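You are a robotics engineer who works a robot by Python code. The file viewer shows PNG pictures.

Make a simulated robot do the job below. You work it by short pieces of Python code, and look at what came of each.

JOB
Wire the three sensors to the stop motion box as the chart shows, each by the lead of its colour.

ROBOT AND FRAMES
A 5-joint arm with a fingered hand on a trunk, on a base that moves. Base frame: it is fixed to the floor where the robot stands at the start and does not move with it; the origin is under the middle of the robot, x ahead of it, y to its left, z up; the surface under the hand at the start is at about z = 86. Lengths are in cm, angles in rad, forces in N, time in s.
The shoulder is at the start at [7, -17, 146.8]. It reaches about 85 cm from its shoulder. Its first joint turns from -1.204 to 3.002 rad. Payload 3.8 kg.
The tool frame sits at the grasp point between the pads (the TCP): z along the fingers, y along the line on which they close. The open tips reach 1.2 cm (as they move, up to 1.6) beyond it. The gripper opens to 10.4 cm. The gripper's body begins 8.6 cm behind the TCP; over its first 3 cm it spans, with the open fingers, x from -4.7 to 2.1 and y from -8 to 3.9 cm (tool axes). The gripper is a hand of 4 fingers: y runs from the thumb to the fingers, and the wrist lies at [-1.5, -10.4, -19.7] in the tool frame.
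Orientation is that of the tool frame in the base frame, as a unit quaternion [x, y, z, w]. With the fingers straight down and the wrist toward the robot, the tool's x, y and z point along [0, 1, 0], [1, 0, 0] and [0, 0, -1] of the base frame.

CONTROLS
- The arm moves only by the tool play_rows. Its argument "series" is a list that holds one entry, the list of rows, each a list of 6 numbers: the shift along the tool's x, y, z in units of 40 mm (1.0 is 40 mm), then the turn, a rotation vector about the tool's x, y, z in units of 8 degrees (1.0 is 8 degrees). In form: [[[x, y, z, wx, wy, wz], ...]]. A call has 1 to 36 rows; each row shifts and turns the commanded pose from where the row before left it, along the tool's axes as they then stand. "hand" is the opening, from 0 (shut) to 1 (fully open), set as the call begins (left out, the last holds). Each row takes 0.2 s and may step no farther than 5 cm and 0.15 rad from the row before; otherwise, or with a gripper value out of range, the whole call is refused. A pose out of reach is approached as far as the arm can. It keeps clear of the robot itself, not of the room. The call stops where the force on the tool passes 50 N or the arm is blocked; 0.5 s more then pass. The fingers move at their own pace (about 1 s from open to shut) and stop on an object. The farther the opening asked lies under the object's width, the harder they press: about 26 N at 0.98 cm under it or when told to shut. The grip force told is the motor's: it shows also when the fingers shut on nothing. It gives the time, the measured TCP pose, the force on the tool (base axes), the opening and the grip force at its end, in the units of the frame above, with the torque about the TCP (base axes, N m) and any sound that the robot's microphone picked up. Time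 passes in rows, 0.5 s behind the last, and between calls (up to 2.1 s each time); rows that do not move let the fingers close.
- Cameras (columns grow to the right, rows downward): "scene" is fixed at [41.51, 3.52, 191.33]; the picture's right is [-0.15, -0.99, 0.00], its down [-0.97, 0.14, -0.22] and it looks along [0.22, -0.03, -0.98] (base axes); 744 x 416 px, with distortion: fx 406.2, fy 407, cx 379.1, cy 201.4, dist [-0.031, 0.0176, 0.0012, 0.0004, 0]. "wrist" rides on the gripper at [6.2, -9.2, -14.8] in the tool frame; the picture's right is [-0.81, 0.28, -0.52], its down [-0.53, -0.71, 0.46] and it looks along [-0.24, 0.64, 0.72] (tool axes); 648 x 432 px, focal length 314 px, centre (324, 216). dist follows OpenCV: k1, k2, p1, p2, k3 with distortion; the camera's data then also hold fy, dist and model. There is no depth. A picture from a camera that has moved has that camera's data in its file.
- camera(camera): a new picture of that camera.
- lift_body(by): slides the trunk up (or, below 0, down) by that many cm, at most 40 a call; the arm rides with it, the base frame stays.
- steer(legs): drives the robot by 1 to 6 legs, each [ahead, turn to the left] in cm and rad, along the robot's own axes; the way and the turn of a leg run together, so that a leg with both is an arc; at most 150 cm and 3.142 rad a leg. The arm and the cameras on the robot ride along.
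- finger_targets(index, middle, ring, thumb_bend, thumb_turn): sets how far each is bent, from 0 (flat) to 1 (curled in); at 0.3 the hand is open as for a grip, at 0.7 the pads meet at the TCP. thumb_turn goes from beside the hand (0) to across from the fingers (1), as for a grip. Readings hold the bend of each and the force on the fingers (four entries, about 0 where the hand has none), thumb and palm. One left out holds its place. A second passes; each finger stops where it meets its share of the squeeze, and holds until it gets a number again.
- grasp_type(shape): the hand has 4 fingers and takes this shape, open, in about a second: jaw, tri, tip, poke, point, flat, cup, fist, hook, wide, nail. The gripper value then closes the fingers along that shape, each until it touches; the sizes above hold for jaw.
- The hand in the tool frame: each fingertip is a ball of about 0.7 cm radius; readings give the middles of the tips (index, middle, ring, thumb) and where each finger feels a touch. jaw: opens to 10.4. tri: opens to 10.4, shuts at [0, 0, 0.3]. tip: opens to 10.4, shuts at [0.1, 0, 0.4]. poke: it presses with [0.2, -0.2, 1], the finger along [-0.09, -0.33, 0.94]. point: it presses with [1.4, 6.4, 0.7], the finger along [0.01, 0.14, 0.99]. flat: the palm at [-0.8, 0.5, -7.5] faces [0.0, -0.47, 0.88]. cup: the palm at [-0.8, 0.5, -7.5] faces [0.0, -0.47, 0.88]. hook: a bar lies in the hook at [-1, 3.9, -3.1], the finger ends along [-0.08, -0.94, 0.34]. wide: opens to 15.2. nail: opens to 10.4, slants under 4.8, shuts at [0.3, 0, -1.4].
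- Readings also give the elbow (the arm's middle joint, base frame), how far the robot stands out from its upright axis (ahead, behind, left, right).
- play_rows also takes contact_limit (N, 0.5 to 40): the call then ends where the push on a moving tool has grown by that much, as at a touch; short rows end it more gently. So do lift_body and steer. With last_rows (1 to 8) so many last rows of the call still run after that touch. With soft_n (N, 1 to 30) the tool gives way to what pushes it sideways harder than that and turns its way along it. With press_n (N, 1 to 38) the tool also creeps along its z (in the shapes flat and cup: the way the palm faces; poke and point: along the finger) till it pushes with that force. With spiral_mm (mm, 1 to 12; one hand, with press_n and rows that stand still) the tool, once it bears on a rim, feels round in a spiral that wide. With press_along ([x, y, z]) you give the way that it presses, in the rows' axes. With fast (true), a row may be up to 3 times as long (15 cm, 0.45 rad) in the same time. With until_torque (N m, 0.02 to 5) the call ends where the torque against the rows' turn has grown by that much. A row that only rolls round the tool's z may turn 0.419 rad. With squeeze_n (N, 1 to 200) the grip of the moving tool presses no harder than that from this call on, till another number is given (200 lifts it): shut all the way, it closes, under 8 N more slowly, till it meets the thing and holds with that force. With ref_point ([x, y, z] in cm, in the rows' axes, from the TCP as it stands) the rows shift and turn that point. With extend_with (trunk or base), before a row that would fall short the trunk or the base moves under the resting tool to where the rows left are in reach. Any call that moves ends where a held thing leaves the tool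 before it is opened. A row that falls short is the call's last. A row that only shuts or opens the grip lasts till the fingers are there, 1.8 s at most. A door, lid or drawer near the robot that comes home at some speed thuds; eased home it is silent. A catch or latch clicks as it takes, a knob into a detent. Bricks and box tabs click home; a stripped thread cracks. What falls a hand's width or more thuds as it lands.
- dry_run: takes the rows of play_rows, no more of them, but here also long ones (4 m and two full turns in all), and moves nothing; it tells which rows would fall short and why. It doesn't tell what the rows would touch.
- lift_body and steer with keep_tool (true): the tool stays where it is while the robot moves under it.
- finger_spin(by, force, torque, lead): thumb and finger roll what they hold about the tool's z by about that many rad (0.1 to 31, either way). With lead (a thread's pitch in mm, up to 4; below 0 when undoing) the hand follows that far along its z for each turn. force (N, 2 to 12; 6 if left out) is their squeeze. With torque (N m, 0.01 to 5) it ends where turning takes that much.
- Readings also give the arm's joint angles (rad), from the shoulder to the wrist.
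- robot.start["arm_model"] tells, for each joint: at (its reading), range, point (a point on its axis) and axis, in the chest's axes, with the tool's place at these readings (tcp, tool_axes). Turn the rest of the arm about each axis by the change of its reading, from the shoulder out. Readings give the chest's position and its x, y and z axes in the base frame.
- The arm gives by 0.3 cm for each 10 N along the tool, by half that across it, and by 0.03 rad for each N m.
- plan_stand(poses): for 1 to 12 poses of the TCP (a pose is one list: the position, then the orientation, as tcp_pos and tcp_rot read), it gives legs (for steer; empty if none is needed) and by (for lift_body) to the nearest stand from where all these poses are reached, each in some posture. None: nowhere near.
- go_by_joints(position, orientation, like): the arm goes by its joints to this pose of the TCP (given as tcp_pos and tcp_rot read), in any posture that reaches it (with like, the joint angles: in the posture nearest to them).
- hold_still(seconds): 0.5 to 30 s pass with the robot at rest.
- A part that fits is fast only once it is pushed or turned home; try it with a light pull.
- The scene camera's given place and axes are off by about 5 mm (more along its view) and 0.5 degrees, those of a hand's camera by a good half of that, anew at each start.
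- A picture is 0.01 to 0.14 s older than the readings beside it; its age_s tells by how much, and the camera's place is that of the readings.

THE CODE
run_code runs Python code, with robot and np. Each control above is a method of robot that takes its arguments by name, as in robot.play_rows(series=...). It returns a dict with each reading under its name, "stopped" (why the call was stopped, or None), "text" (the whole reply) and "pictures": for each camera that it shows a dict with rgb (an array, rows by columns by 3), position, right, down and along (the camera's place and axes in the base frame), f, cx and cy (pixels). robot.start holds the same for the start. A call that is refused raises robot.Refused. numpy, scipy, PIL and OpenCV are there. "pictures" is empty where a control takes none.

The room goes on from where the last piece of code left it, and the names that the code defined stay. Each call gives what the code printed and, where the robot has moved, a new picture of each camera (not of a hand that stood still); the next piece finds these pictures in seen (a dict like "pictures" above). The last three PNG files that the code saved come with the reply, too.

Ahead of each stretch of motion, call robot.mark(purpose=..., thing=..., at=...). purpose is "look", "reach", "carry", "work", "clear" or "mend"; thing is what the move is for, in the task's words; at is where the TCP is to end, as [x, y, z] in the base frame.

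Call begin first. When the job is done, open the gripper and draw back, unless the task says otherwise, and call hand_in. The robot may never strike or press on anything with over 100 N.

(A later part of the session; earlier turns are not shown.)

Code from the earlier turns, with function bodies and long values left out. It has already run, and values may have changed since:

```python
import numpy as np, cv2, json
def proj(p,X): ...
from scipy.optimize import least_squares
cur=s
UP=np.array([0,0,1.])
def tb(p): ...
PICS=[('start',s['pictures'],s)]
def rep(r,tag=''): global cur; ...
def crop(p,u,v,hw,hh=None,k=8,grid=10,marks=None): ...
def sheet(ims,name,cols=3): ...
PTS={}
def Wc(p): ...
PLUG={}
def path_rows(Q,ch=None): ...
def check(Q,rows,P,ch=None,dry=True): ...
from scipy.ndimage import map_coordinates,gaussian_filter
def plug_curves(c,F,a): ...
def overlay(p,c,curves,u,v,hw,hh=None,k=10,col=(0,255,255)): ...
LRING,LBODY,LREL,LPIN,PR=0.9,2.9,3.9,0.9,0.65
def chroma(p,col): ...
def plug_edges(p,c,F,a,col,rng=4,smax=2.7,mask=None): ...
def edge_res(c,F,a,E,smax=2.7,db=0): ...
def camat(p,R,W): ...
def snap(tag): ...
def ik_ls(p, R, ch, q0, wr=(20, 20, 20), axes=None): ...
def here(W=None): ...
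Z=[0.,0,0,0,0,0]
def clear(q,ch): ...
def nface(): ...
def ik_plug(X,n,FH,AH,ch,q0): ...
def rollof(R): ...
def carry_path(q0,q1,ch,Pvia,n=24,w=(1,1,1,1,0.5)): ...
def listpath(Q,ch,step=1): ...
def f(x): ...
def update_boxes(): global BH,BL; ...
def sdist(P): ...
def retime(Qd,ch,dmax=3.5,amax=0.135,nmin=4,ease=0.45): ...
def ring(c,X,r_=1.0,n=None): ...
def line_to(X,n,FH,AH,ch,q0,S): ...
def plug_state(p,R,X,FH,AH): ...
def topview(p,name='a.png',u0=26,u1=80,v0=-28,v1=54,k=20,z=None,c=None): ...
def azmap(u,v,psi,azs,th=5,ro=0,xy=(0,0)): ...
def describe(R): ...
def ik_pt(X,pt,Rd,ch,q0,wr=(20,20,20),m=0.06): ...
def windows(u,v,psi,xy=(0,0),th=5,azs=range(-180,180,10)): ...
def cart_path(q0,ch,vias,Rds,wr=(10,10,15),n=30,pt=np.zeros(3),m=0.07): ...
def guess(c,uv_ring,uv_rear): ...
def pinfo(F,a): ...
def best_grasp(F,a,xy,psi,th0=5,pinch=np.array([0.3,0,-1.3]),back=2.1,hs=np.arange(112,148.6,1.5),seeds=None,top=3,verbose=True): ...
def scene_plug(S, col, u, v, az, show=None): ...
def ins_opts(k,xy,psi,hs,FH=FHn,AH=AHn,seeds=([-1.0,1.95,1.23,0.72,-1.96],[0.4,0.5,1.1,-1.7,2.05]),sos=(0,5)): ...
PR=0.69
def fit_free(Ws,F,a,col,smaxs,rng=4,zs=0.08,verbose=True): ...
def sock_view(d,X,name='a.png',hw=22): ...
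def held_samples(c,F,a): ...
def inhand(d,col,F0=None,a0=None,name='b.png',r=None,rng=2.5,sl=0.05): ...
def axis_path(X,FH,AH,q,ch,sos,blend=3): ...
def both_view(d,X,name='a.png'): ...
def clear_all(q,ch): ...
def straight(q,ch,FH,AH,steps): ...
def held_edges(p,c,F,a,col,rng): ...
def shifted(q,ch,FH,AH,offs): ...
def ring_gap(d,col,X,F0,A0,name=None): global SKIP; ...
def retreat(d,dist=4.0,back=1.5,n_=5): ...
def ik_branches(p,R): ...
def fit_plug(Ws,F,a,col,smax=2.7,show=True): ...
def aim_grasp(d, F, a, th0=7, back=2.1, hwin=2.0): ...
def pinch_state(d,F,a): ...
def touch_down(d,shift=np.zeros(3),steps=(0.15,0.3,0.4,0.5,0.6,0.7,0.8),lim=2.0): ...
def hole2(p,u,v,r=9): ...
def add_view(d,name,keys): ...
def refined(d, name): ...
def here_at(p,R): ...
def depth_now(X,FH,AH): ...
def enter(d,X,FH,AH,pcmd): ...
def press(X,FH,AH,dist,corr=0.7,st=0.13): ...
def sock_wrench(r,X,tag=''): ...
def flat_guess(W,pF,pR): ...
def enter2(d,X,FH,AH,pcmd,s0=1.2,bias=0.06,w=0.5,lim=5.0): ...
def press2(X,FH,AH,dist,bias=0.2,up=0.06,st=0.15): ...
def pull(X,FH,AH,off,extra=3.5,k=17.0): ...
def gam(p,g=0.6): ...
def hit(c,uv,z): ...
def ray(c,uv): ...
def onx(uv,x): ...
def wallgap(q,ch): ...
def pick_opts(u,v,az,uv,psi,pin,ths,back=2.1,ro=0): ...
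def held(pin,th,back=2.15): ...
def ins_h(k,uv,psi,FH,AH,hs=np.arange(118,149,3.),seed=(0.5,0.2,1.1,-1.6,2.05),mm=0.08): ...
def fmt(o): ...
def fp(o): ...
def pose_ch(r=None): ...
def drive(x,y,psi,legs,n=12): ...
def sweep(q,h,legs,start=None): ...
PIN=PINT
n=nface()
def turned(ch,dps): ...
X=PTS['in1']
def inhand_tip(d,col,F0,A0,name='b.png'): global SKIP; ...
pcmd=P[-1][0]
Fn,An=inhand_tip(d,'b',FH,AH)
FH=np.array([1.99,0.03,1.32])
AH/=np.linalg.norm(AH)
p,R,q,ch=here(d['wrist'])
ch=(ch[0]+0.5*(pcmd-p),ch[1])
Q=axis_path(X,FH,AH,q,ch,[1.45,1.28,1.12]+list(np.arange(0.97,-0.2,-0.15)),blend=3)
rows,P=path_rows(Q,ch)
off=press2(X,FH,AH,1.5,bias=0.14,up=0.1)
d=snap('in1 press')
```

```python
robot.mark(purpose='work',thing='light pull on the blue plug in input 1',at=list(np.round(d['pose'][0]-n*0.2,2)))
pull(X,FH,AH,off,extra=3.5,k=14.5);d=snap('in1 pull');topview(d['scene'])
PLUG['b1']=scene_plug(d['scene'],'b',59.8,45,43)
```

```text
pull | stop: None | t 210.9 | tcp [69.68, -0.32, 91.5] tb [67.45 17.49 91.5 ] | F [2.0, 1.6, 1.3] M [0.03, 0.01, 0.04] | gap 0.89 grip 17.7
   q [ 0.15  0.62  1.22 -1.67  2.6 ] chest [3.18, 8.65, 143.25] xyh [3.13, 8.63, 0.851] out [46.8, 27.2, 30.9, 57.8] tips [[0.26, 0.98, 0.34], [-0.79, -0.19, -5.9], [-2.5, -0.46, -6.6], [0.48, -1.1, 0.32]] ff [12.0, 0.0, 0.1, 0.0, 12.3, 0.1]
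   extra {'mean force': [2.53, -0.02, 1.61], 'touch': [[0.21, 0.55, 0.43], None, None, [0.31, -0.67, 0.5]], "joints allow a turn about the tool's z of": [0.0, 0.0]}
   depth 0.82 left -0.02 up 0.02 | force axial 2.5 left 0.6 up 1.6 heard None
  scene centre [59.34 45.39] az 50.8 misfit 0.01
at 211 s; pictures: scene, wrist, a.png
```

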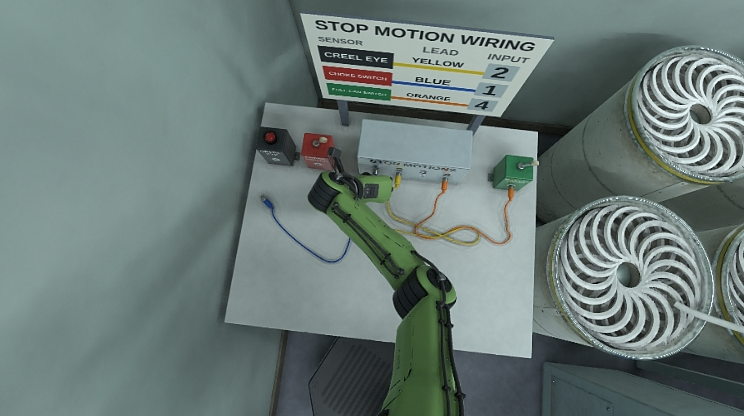

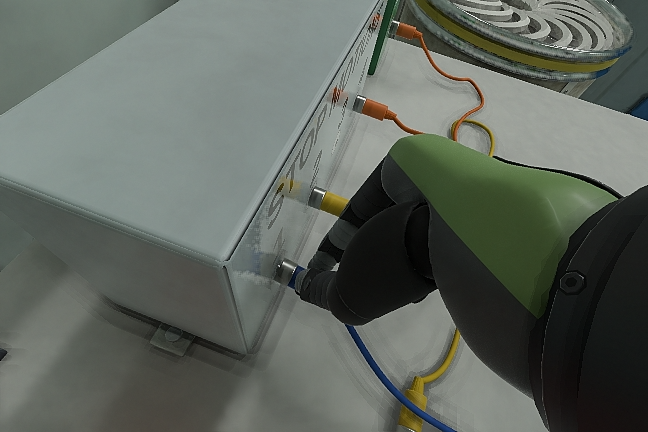

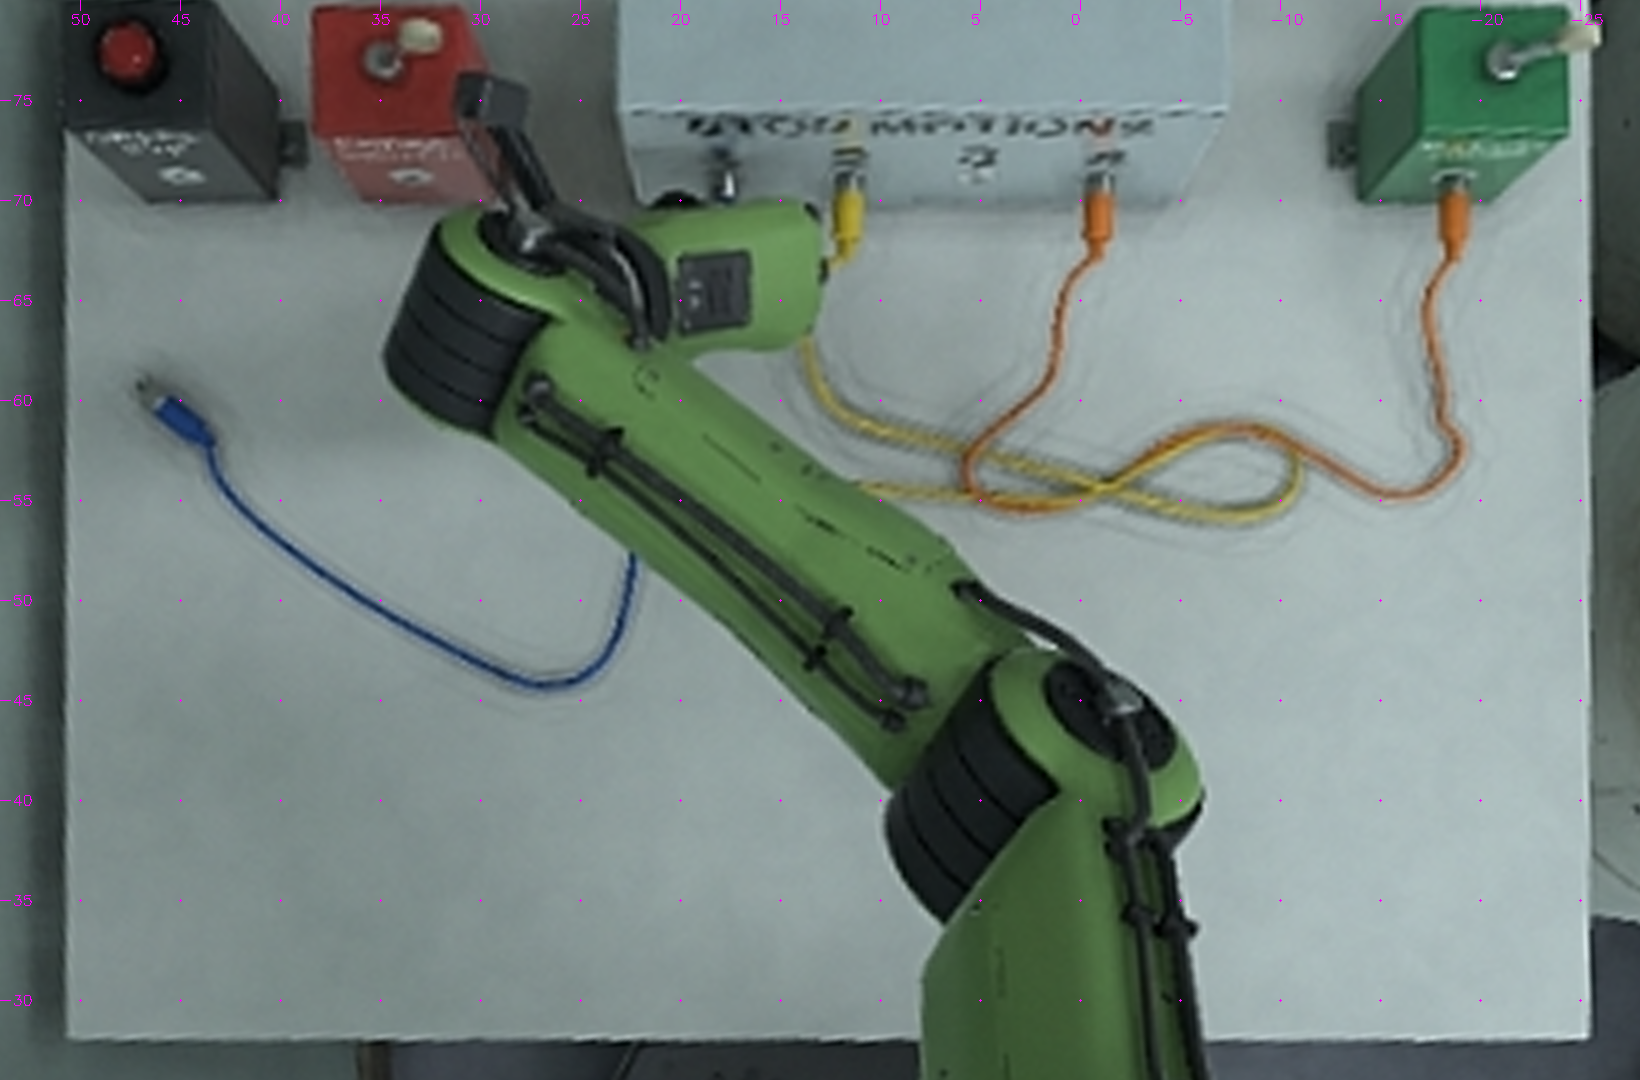

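```python
d=snap('in1 pull2');c=Wc(d['W']);sheet([crop(gam(d['W']),305,275,50,45,9),overlay(gam(d['W']),c,plug_curves(c,X,n),305,275,50,45,9)],'b.png')
```

```text
at 211 s; pictures: b.png
```

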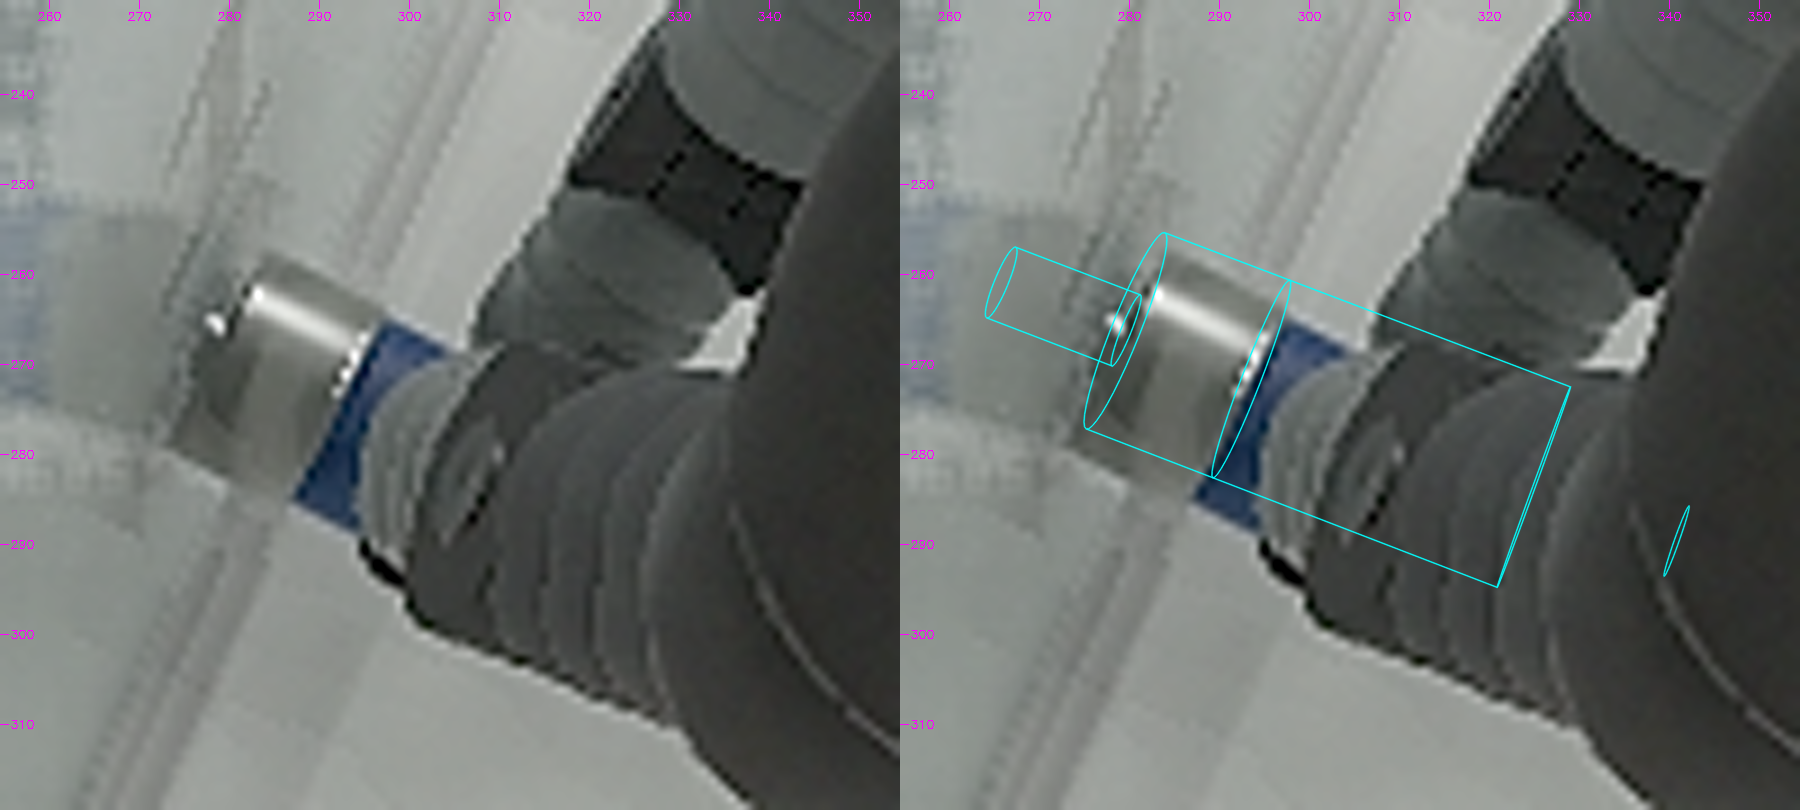

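```python
def retreat2(d,up,back,n_=4):
    p,R,q,ch=here(d['wrist']);n=nface();t=np.linspace(0,1,n_+1)[1:];t=0.6*t+0.4*t*t*(3-2*t)
    Q=shifted(q,ch,PIN,R.T@n,[UP*up*x-n*back*x*x for x in t]);rows,P=path_rows(Q,ch);check(Q,rows,P,ch,dry=False);return rows,P
rows,P=retreat2(d,2.6,2.0)
robot.mark(purpose='clear',thing='blue lead plug in input 1',at=list(np.round(P[-1][0],2)))
r=rep(robot.play_rows(series=[rows],hand=0.25,squeeze_n=10),'release')
d=snap('in1 released');c=Wc(d['W']);uv=proj(c,X-n*1.5)[0];sheet([crop(gam(d['W']),*uv,50,45,9),overlay(gam(d['W']),c,plug_curves(c,X,n),*uv,50,45,9)],'b.png')
```

```text
rows 4 max [1.05 0.01] min clear (1.6, 6) min margin 0.19 tcp z min 91.6
release | stop: None | t 212.5 | tcp [67.54, 0.22, 93.99] tb [65.24 17.47 93.99] | F [-0.9, 0.2, -0.1] M [-0.01, 0.0, -0.02] | gap 2.59 grip 0.1
   q [ 0.1   0.62  1.38 -1.82  2.62] chest [3.14, 8.65, 143.25] xyh [3.12, 8.63, 0.851] out [46.4, 27.2, 30.9, 56.1] tips [[-0.01, 2.03, 0.37], [-0.88, -0.39, -4.71], [-2.61, -0.66, -5.62], [-0.01, -2.1, 0.22]] ff [0.0, 0.1, 0.1, 0.0, 0.1, 0.0]
   extra {"joints allow a turn about the tool's z of": [0.0, 0.0]}
at 212 s; pictures: scene, wrist, b.png
```

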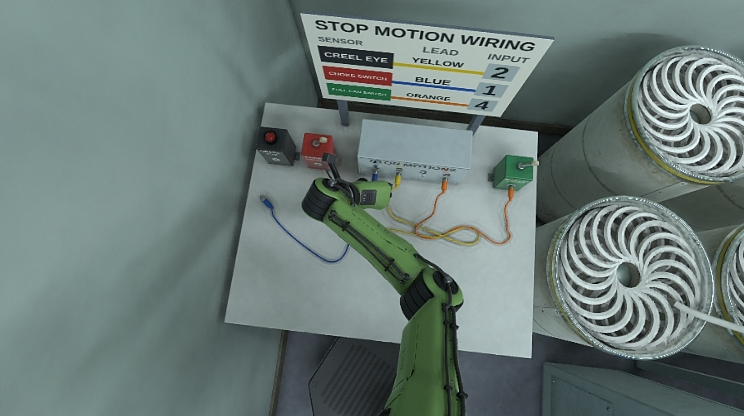

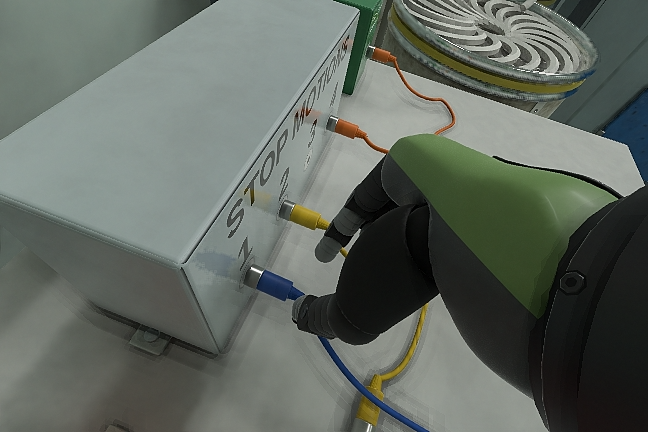

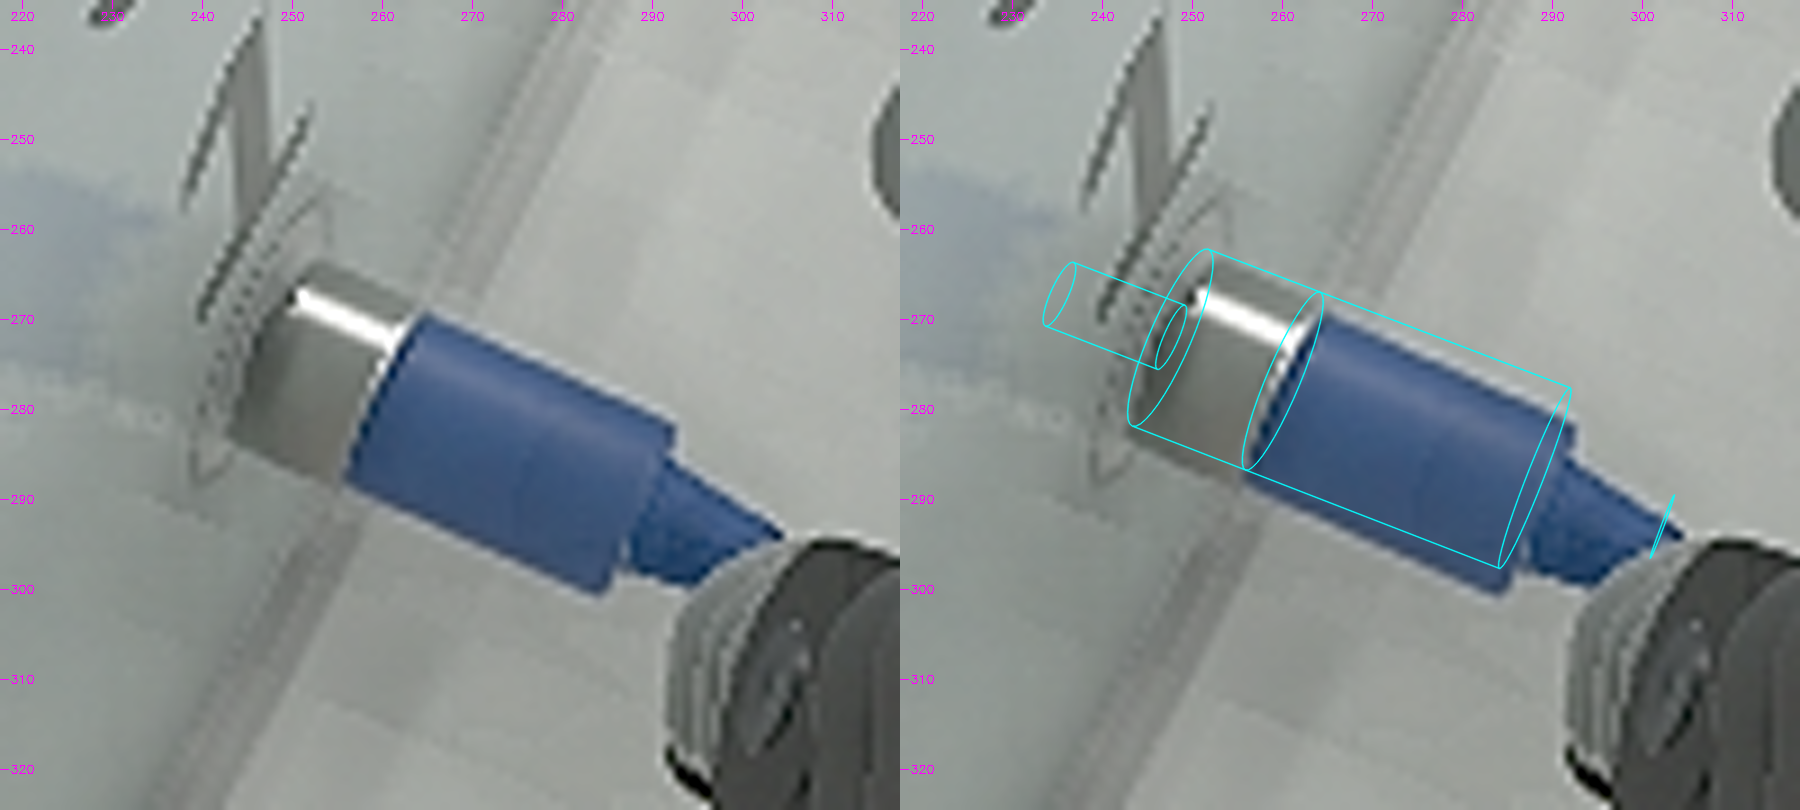

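```python
def seat(W,k,col,c=None,smax=2.6,verbose=True):
    c=c or Wc(W);n=nface();l=np.cross(UP,n);X=PTS[k];v=X-c['position'];e=np.cross(v,n);e/=np.linalg.norm(e)
    mk=lambda x:(X+n*x[0]+e*x[1],(n+e*x[2])/np.linalg.norm(n+e*x[2]));x=np.zeros(4)
    for rg in (4,3,2):
        E=plug_edges(W,c,*mk(x),col,rg,smax);so=least_squares(lambda x:np.r_[edge_res(c,*mk(x),E,smax,x[3]),x[3]*0.3],x,loss='soft_l1',f_scale=0.3);x=so.x
    if verbose: print('  ',k,'axial %.3f side %.3f tilt %.1f db %.2f n %d rms %.2f'%(x[0],x[1],np.degrees(x[2]),x[3],len(E),np.sqrt(np.mean(so.fun**2))))
    return mk(x)
names=[t for t,_,_ in PICS]
for nm in ('pre in1','in1 1.6','in1 enter','in1 press','in1 pull2','in1 released'):
    dd=PICS[names.index(nm)][1];print(nm)
    for k,col,sm in (('in1','b',2.6),('in2','y',1.7),('in4','o',2.6)):
        if k=='in1' and nm!='in1 released': continue
        seat(dd['W'],k,col,smax=sm)
ims=[]
for k in ('in1','in2','in3','in4'):
    uv=proj(c,PTS[k])[0];ims.append(overlay(gam(d['W']),c,[ring(c,PTS[k])],uv[0]+6,uv[1],22,22,18))
sheet(ims,'a.png',2)
```

```text
pre in1
   in2 axial 0.048 side 0.134 tilt 2.2 db -0.11 n 27 rms 0.05
   in4 axial 0.067 side 0.112 tilt 1.6 db -0.01 n 27 rms 0.07
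in1 1.6
   in2 axial -0.025 side 0.018 tilt 2.0 db -0.08 n 27 rms 0.04
   in4 axial -0.007 side -0.010 tilt 1.7 db -0.04 n 27 rms 0.05
in1 enter
   in2 axial -0.005 side 0.024 tilt 2.0 db -0.12 n 27 rms 0.06
   in4 axial 0.005 side -0.004 tilt 2.0 db 0.02 n 27 rms 0.06
in1 press
   in2 axial 0.026 side 0.023 tilt 1.9 db -0.09 n 27 rms 0.06
   in4 axial 0.048 side 0.013 tilt 1.8 db 0.02 n 27 rms 0.05
in1 pull2
   in2 axial 0.121 side -0.099 tilt 1.7 db -0.10 n 27 rms 0.06
   in4 axial 0.188 side -0.144 tilt 1.5 db -0.01 n 27 rms 0.06
in1 released
   in1 axial -0.117 side -0.067 tilt 2.9 db -0.20 n 27 rms 0.08
   in2 axial 0.031 side -0.026 tilt 2.9 db -0.12 n 27 rms 0.05
   in4 axial 0.059 side -0.076 tilt 1.8 db -0.01 n 27 rms 0.07
at 212 s; pictures: a.png
```

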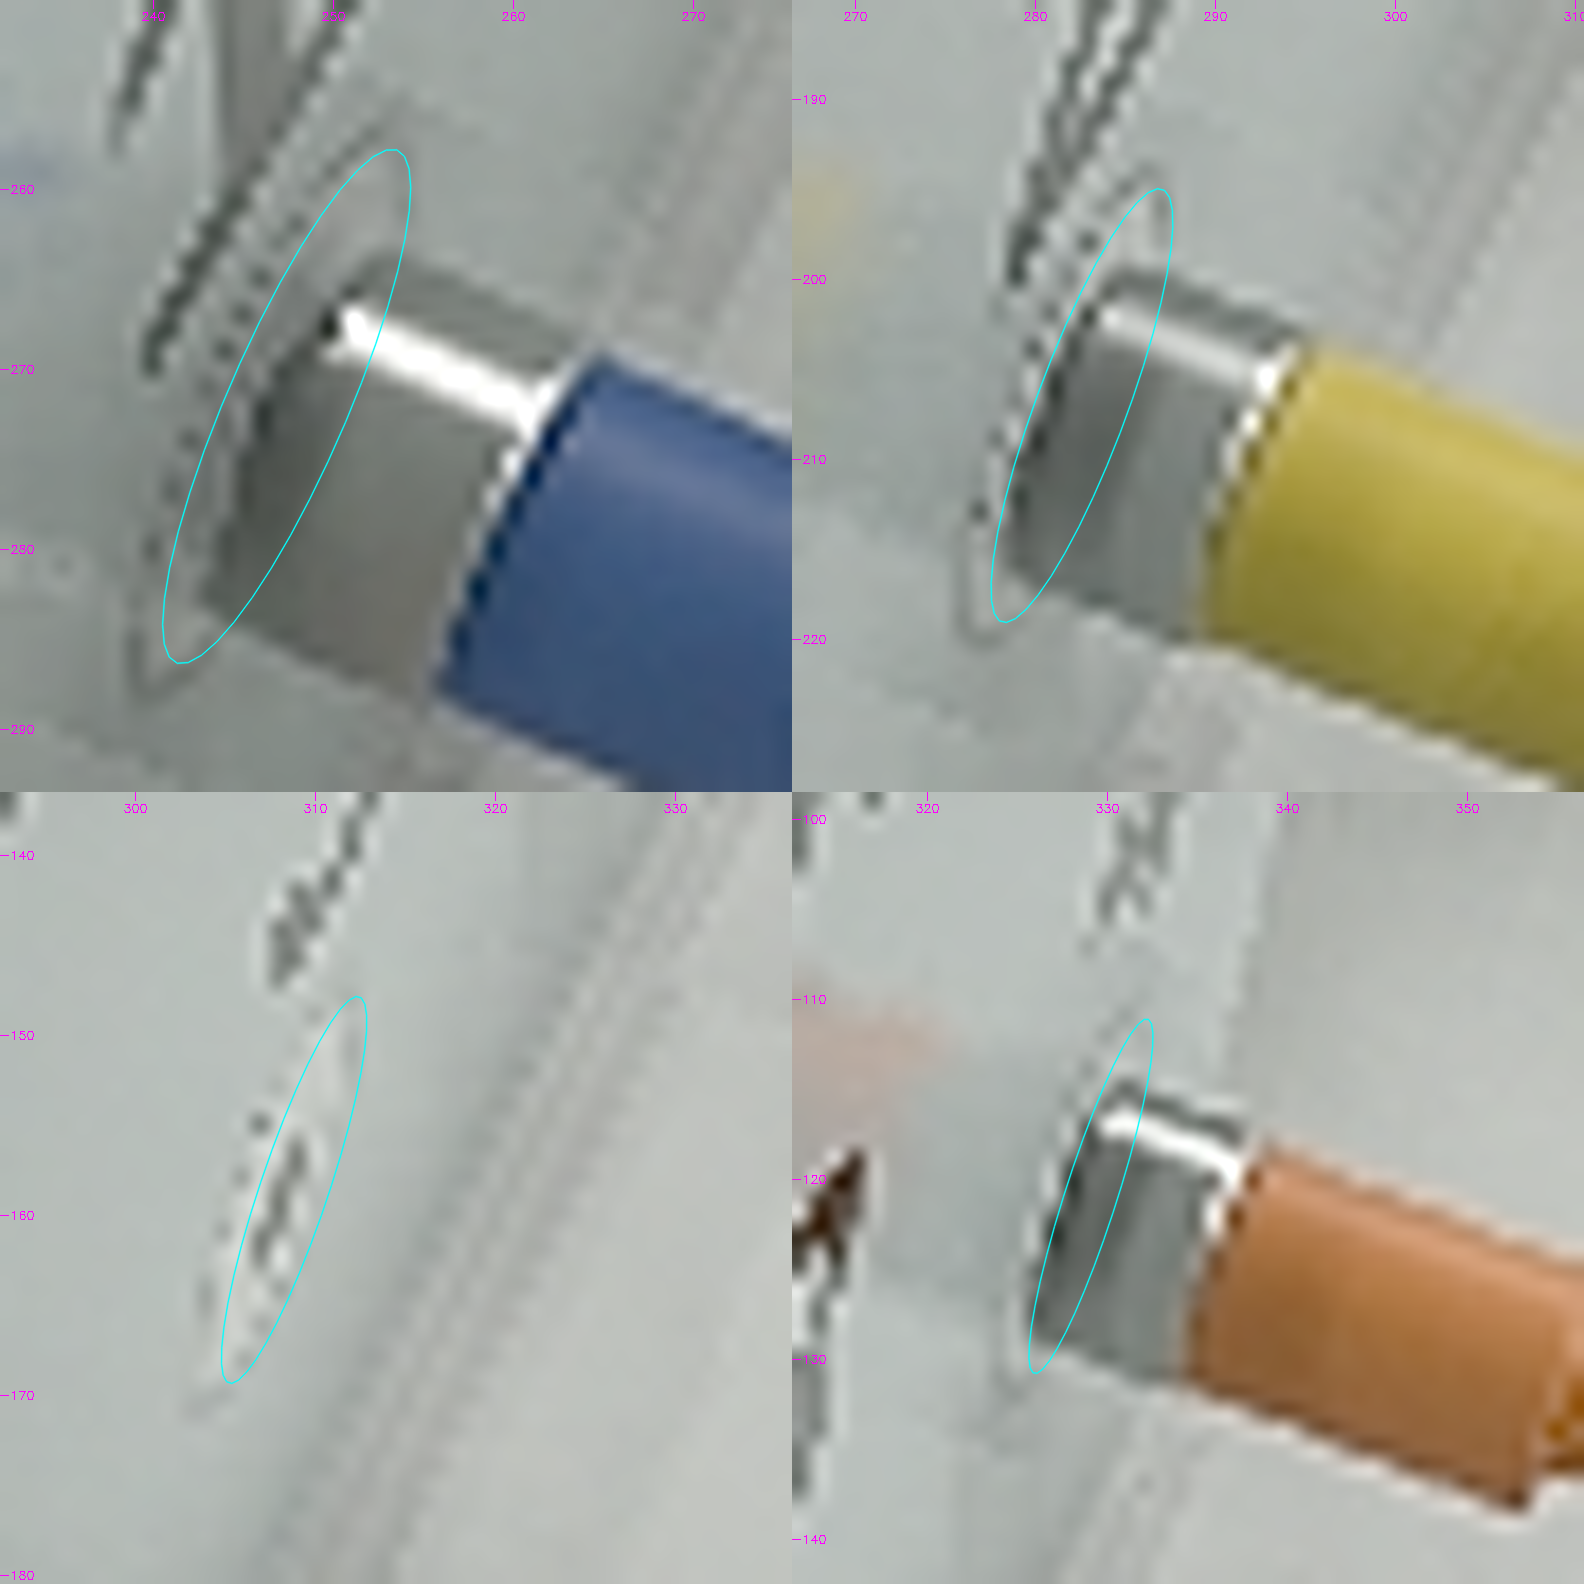

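```python
p,R,q,ch=here(d['wrist']);T=np.array(cur['fingertips']);mid=(T[0]+T[3])/2;l=np.cross(UP,n)
AHr=R.T@n;tgt=X-n*2.2-UP*0.22+l*0.06;p0=p+R@mid
Q=shifted(q,ch,mid,AHr,[(tgt-p0)*np.array([w_,w_,z_]) for w_,z_ in ((0.35,0.1),(0.75,0.35),(1,0.7),(1,1))]);rows,P=path_rows(Q,ch);check(Q,rows,P,ch)
robot.mark(purpose='mend',thing='press the blue plug in input 1 home again',at=list(np.round(P[-1][0],2)))
r=rep(robot.play_rows(series=[rows]),'regrip')
d=snap('in1 regrip');pinch_state(d,X,n);c=Wc(d['W']);p,R=d['pose'];t=np.linspace(0,2*np.pi,40)[:,None]
print(tb(p+R@mid-X))
sheet([overlay(gam(d['W']),c,plug_curves(c,X,n),305,275,50,45,9)],'b.png')
```

```text
rows 4 max [1.2  0.01] min clear (1.46, 6) min margin 0.18 tcp z min 91.0
every row is in reach
regrip | stop: None | t 213.8 | tcp [69.85, -0.33, 90.97] tb [67.62 17.52 90.97] | F [0.1, 0.0, -0.3] M [0.03, -0.01, 0.0] | gap 2.59 grip 0.1
   q [ 0.16  0.61  1.19 -1.65  2.6 ] chest [3.14, 8.64, 143.25] xyh [3.12, 8.63, 0.851] out [46.9, 27.2, 30.9, 58.2] tips [[-0.01, 2.03, 0.37], [-0.88, -0.39, -4.71], [-2.61, -0.66, -5.62], [-0.01, -2.1, 0.22]] ff [0.0, 0.0, 0.1, 0.0, 0.1, 0.0]
   extra {"joints allow a turn about the tool's z of": [0.0, 0.0]}
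  pinch behind front 2.12 side 0.09 z 90.73 [-0.9 22.1  6.3] centre [68.4 17.6] az 0.0
[-2.12  0.08 -0.27]
at 214 s; pictures: scene, wrist, b.png
```

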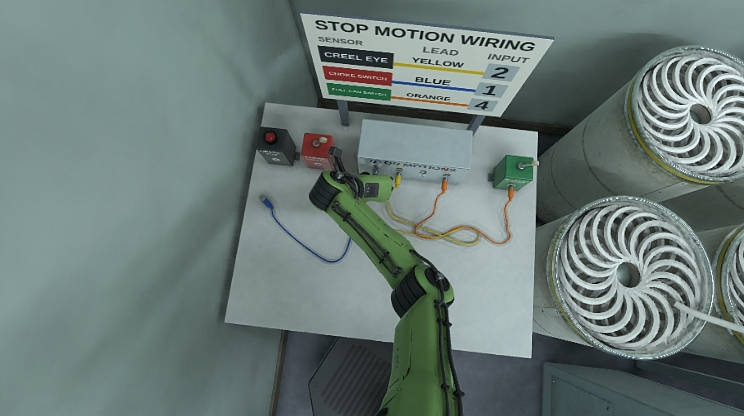

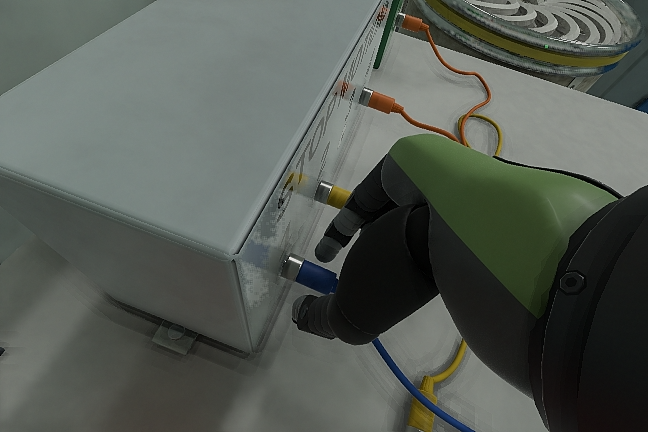

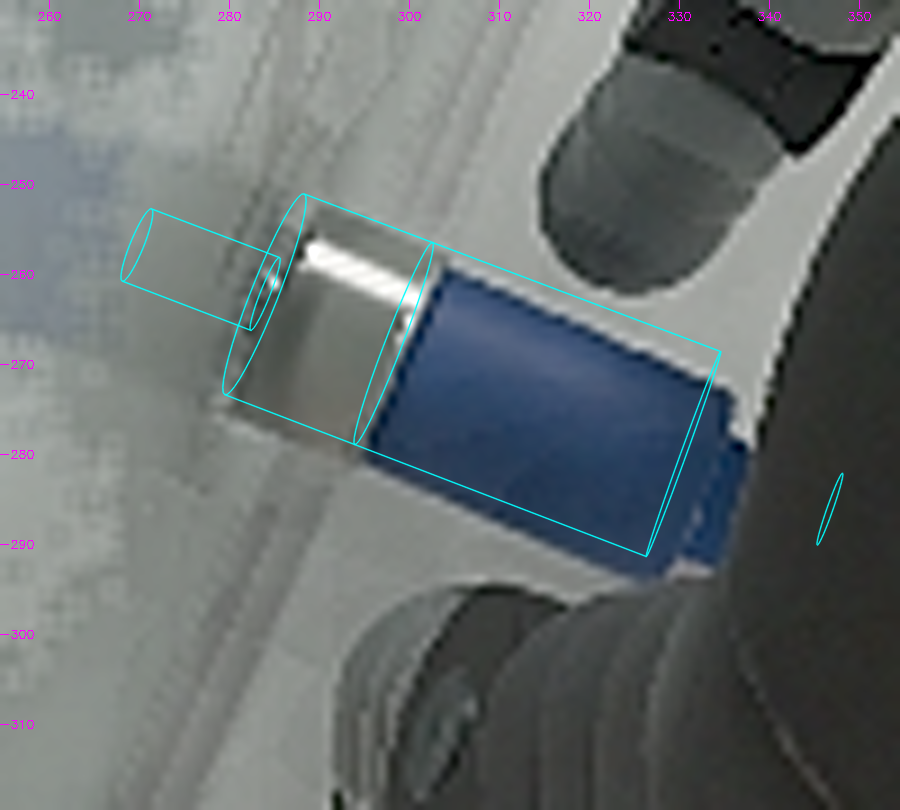

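```python
FH=R.T@(X-n*0.14-p);AH=R.T@n
p,R,q,ch=here(d['wrist']);off=UP*0.12+l*0.1
Q=shifted(q,ch,PIN,AH,[(n*1.05+off)*(i+1)/7 for i in range(7)]);rows,P=path_rows(Q,ch)
r=rep(robot.play_rows(series=[[Z,Z,Z]+rows+[Z,Z]],hand=0,squeeze_n=15),'press');depth_now(X,FH,AH);sock_wrench(cur,X)
d=snap('in1 repress');c=Wc(d['W']);sheet([overlay(gam(d['W']),c,plug_curves(c,X,n),305,275,50,45,9),crop(gam(d['W']),305,275,50,45,9)],'b.png')
```

```text
press | stop: None | t 217.5 | tcp [70.11, -0.41, 90.88] tb [67.89 17.51 90.88] | F [-18.0, 2.3, -6.0] M [0.0, 0.06, -0.19] | gap 0.86 grip 14.9
   q [ 0.19  0.61  1.13 -1.63  2.58] chest [2.64, 8.59, 143.29] xyh [3.12, 8.62, 0.851] out [47.1, 27.2, 30.9, 58.9] tips [[0.95, 1.06, 0.38], [-0.94, -0.23, -5.94], [-2.59, -0.48, -6.55], [0.2, -1.18, 0.24]] ff [20.4, 0.0, 0.0, 0.0, 13.9, 0.0]
   extra {'mean force': [-13.15, 2.16, -3.18], 'touch': [[1.06, 0.61, 0.36], None, None, [0.2, -0.67, 0.1]], "joints allow a turn about the tool's z of": [0.0, 0.0]}
   depth 0.92 left -0.19 up -0.20 | force axial -13.3 left -1.3 up -3.2 heard None
 F n,l,z [-13.3  -1.3  -3.2] Msock n,l,z [-0.01  0.01 -0.18] | tool F [-13.5   1.3  -2. ] M [-0.08  0.01  0.16]
at 217 s; pictures: scene, wrist, b.png
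```

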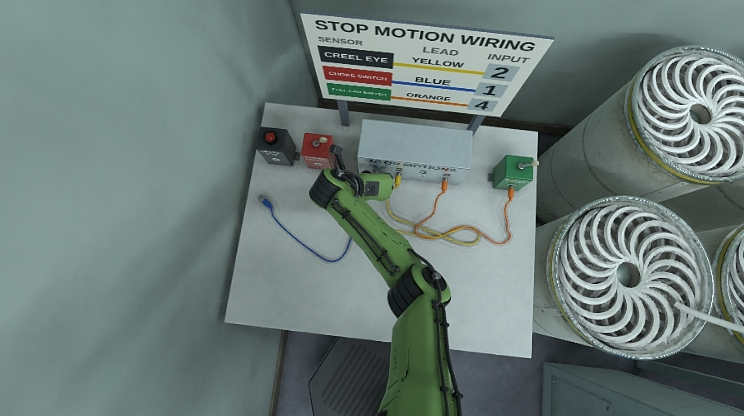

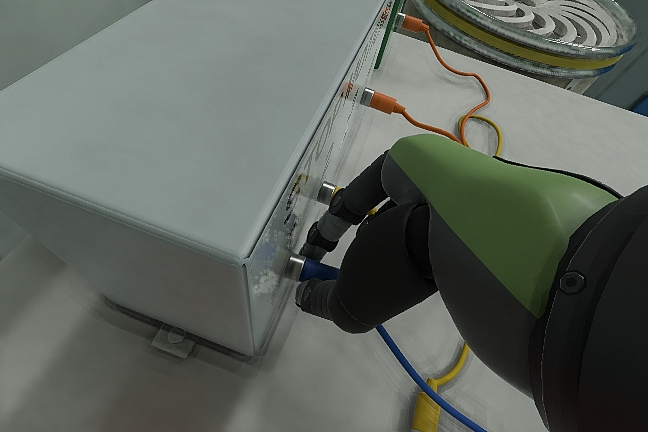

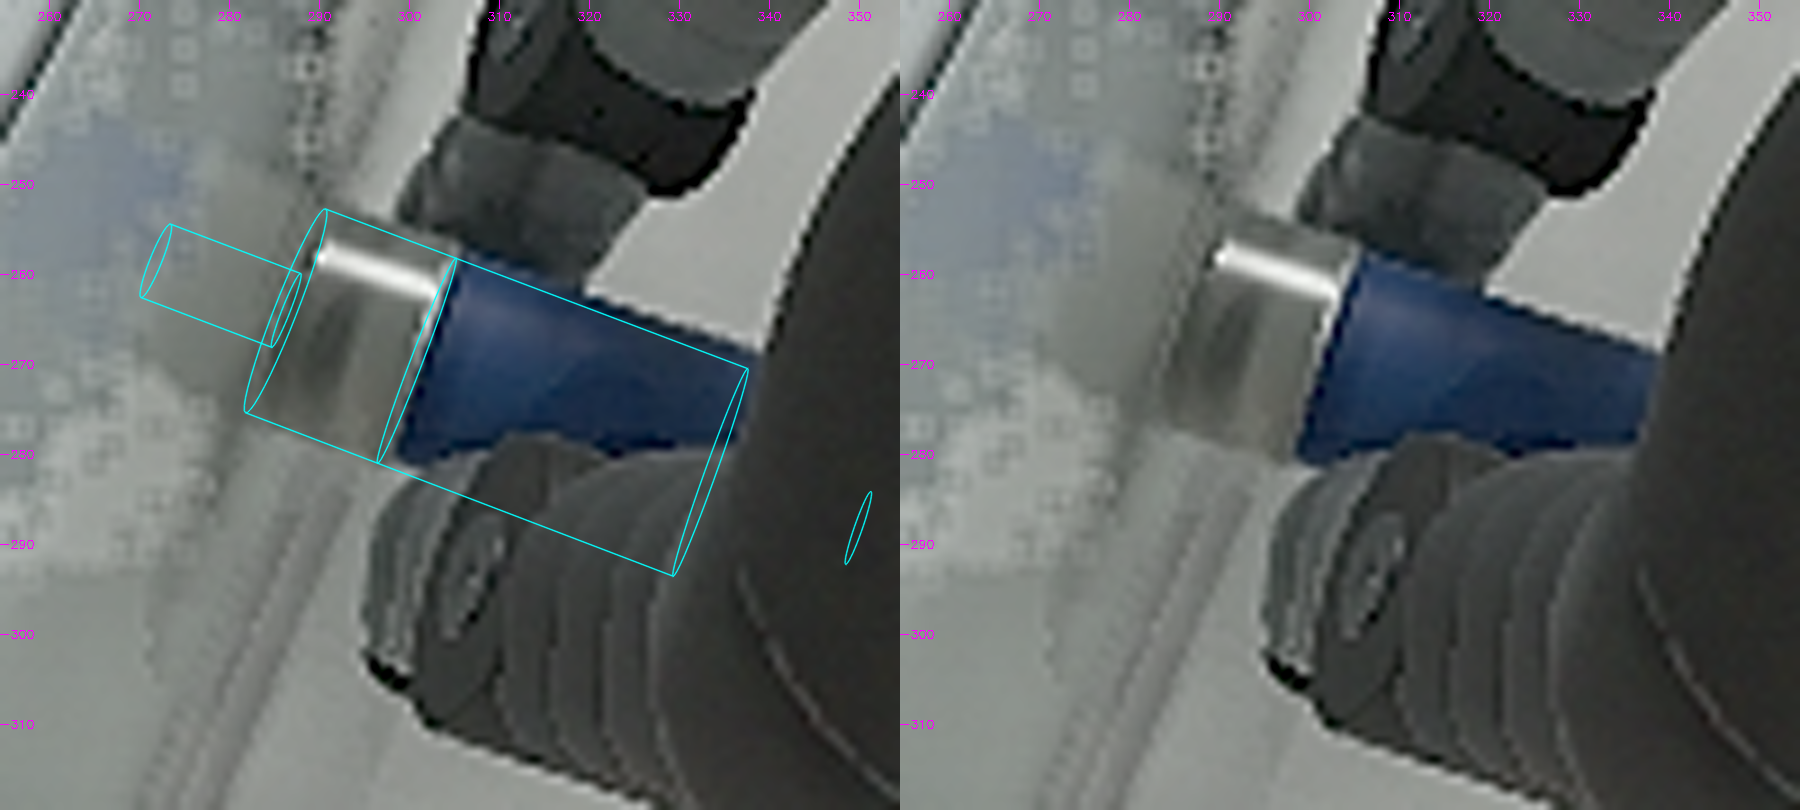

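```python
p,R,q,ch=here(d['wrist']);o2=l*0.27
Q=shifted(q,ch,PIN,AH,[o2*x for x in (0.35,0.7,1.0)]);rows,P=path_rows(Q,ch);off=off+o2
r=rep(robot.play_rows(series=[rows+[Z,Z]]),'square');depth_now(X,FH,AH);sock_wrench(cur,X)
d=snap('in1 square');c=Wc(d['W']);sheet([overlay(gam(d['W']),c,plug_curves(c,X,n),305,275,50,45,9),crop(gam(d['W']),305,275,50,45,9)],'b.png')
```

```text
square | stop: None | t 218.6 | tcp [70.39, -0.49, 90.81] tb [68.18 17.51 90.81] | F [-13.8, -3.7, -4.7] M [0.05, 0.07, -0.22] | gap 0.87 grip 15.0
   q [ 0.19  0.61  1.13 -1.63  2.59] chest [2.83, 8.48, 143.35] xyh [3.12, 8.63, 0.851] out [47.2, 27.2, 30.9, 59.1] tips [[0.99, 1.0, 0.55], [-0.94, -0.23, -5.94], [-2.59, -0.48, -6.55], [-0.07, -1.07, 0.27]] ff [20.3, 0.0, 0.0, 0.0, 11.5, 0.0]
   extra {'mean force': [-13.59, -3.04, -5.67], 'touch': [[1.15, 0.67, 0.35], None, None, [-0.04, -0.6, 0.0]], "joints allow a turn about the tool's z of": [0.0, 0.0]}
   depth 1.18 left -0.21 up -0.20 | force axial -12.4 left -6.4 up -5.7 heard None
 F n,l,z [-12.4  -6.4  -5.7] Msock n,l,z [ 0.02  0.01 -0.12] | tool F [-13.4   6.8   0. ] M [-0.02  0.01  0.12]
at 219 s; pictures: scene, wrist, b.png
```

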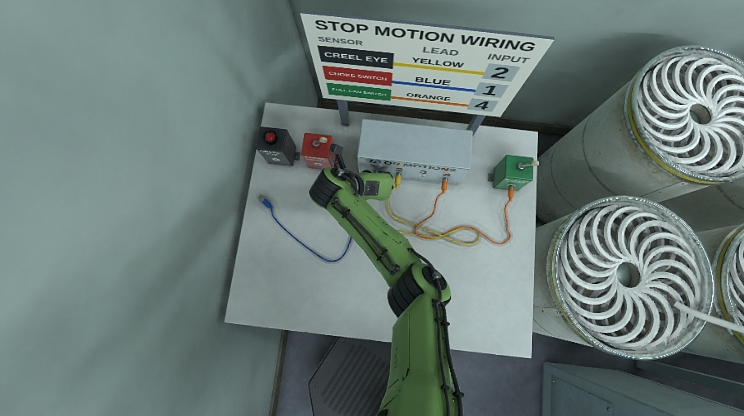

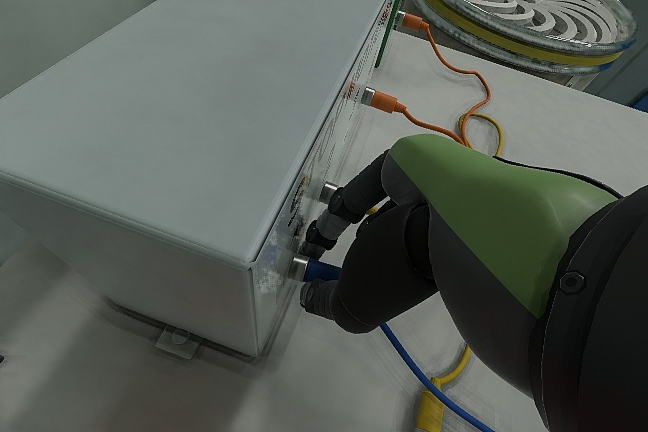

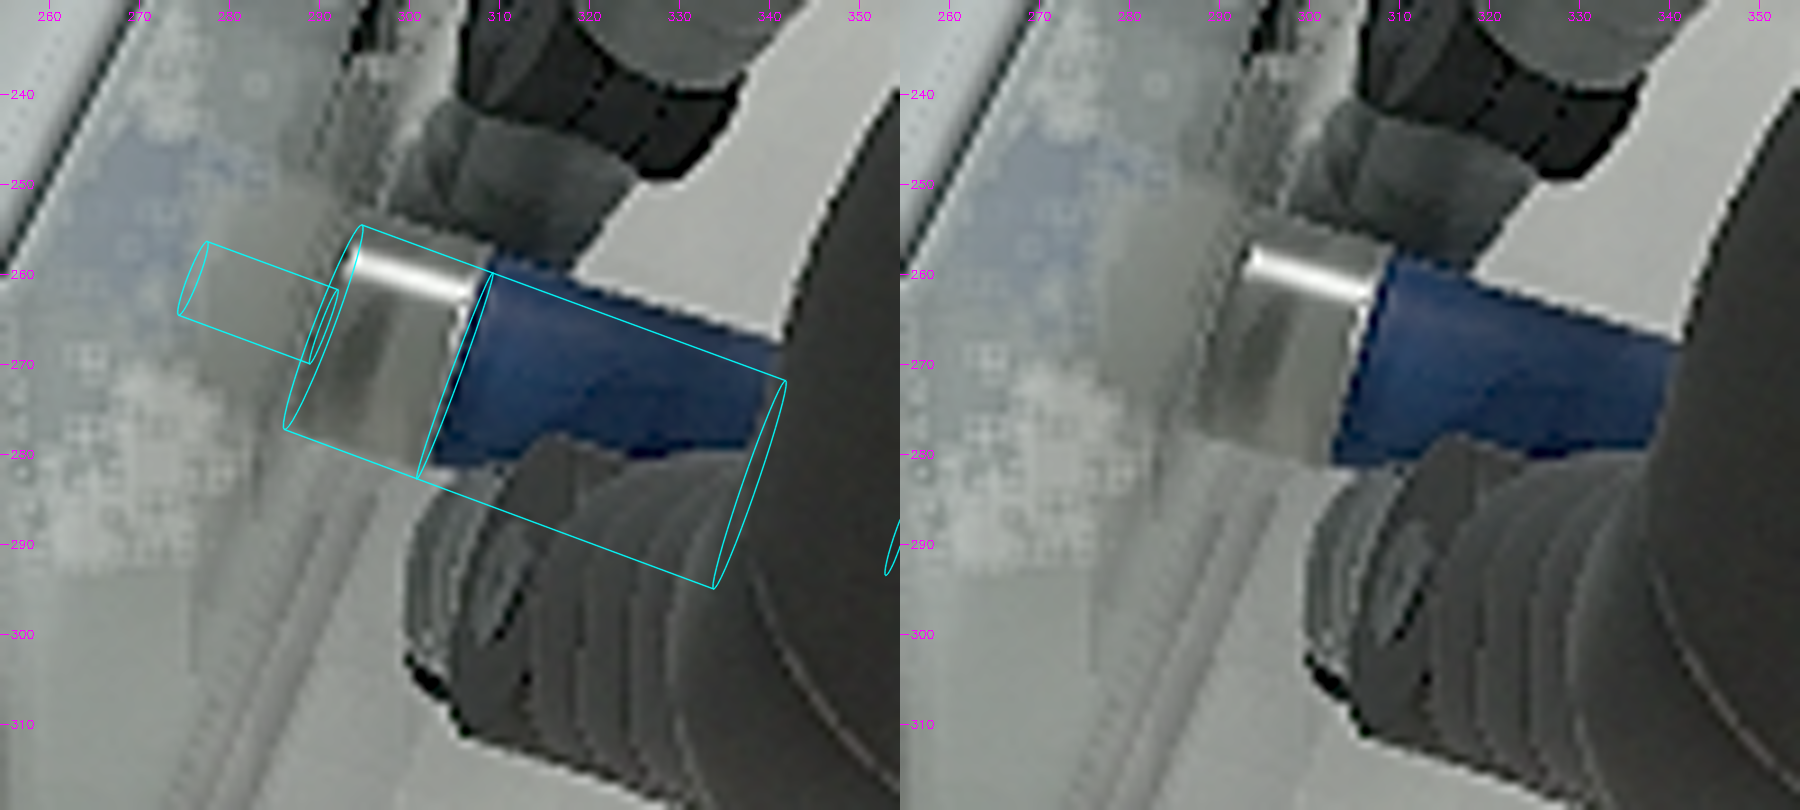

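```python
def ring_ax(W,k,col,c=None):
    # axial place of the collar/barrel boundary, from its colour edge only
    c=c or Wc(W);n=nface();X=PTS[k];m=chroma(W,col);v=c['position']-X;e=v-n*(v@n);e/=np.linalg.norm(e);s_=np.cross(n,e);o=[]
    ss=np.arange(-0.45,0.451,0.01)
    for t in np.radians([-30,-15,0,15,30]):
        P=proj(c,X-n*(LRING-ss[:,None])+PR*(np.cos(t)*e+np.sin(t)*s_));g=map_coordinates(m,P.T[::-1],order=1);lo,hi=g[-15:].mean(),g[:12].mean()
        if hi-lo<1e-6: continue
        i=np.where(g>(lo+hi)/2)[0];o.append(ss[i[-1]])
    return np.round(o,2)
names=[t for t,_,_ in PICS]
for nm in ('in1 enter','in1 press','in1 pull2','in1 released','in1 regrip','in1 repress','in1 square'):
    dd=PICS[names.index(nm)][1];print(nm,[ring_ax(dd['W'],k,col).tolist() for k,col in (('in1','b'),('in2','y'),('in4','o'))])
```

```text
in1 enter [[], [0.01, 0.0, -0.01, -0.02, -0.02], [0.03, 0.01, 0.01, -0.01, -0.02]]
in1 press [[0.07, 0.0, -0.01, -0.01, 0.0], [0.03, 0.02, 0.02, 0.01, 0.01], [0.06, 0.05, 0.05, 0.04, 0.03]]
in1 pull2 [[0.06, 0.02, -0.02, -0.08, -0.11], [0.13, 0.12, 0.11, 0.1, 0.1], [0.2, 0.19, 0.17, 0.17, 0.16]]
in1 released [[-0.11, -0.12, -0.14, -0.15, -0.16], [0.06, 0.04, 0.02, 0.01, 0.0], [0.08, 0.07, 0.05, 0.04, 0.02]]
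in1 regrip [[-0.14, -0.15, -0.16, -0.17, -0.17], [0.01, 0.0, -0.01, -0.02, -0.02], [0.05, 0.04, 0.02, 0.02, 0.01]]
in1 repress [[-0.1, -0.12, -0.11, -0.11, -0.09], [0.1], [-0.02, -0.02, -0.04, -0.05, -0.05]]
in1 square [[-0.04, -0.04, -0.04, -0.02, -0.03], [], [0.06, 0.05, 0.04, 0.03, 0.02]]
at 219 s; pictures: none, as the robot has not moved
```

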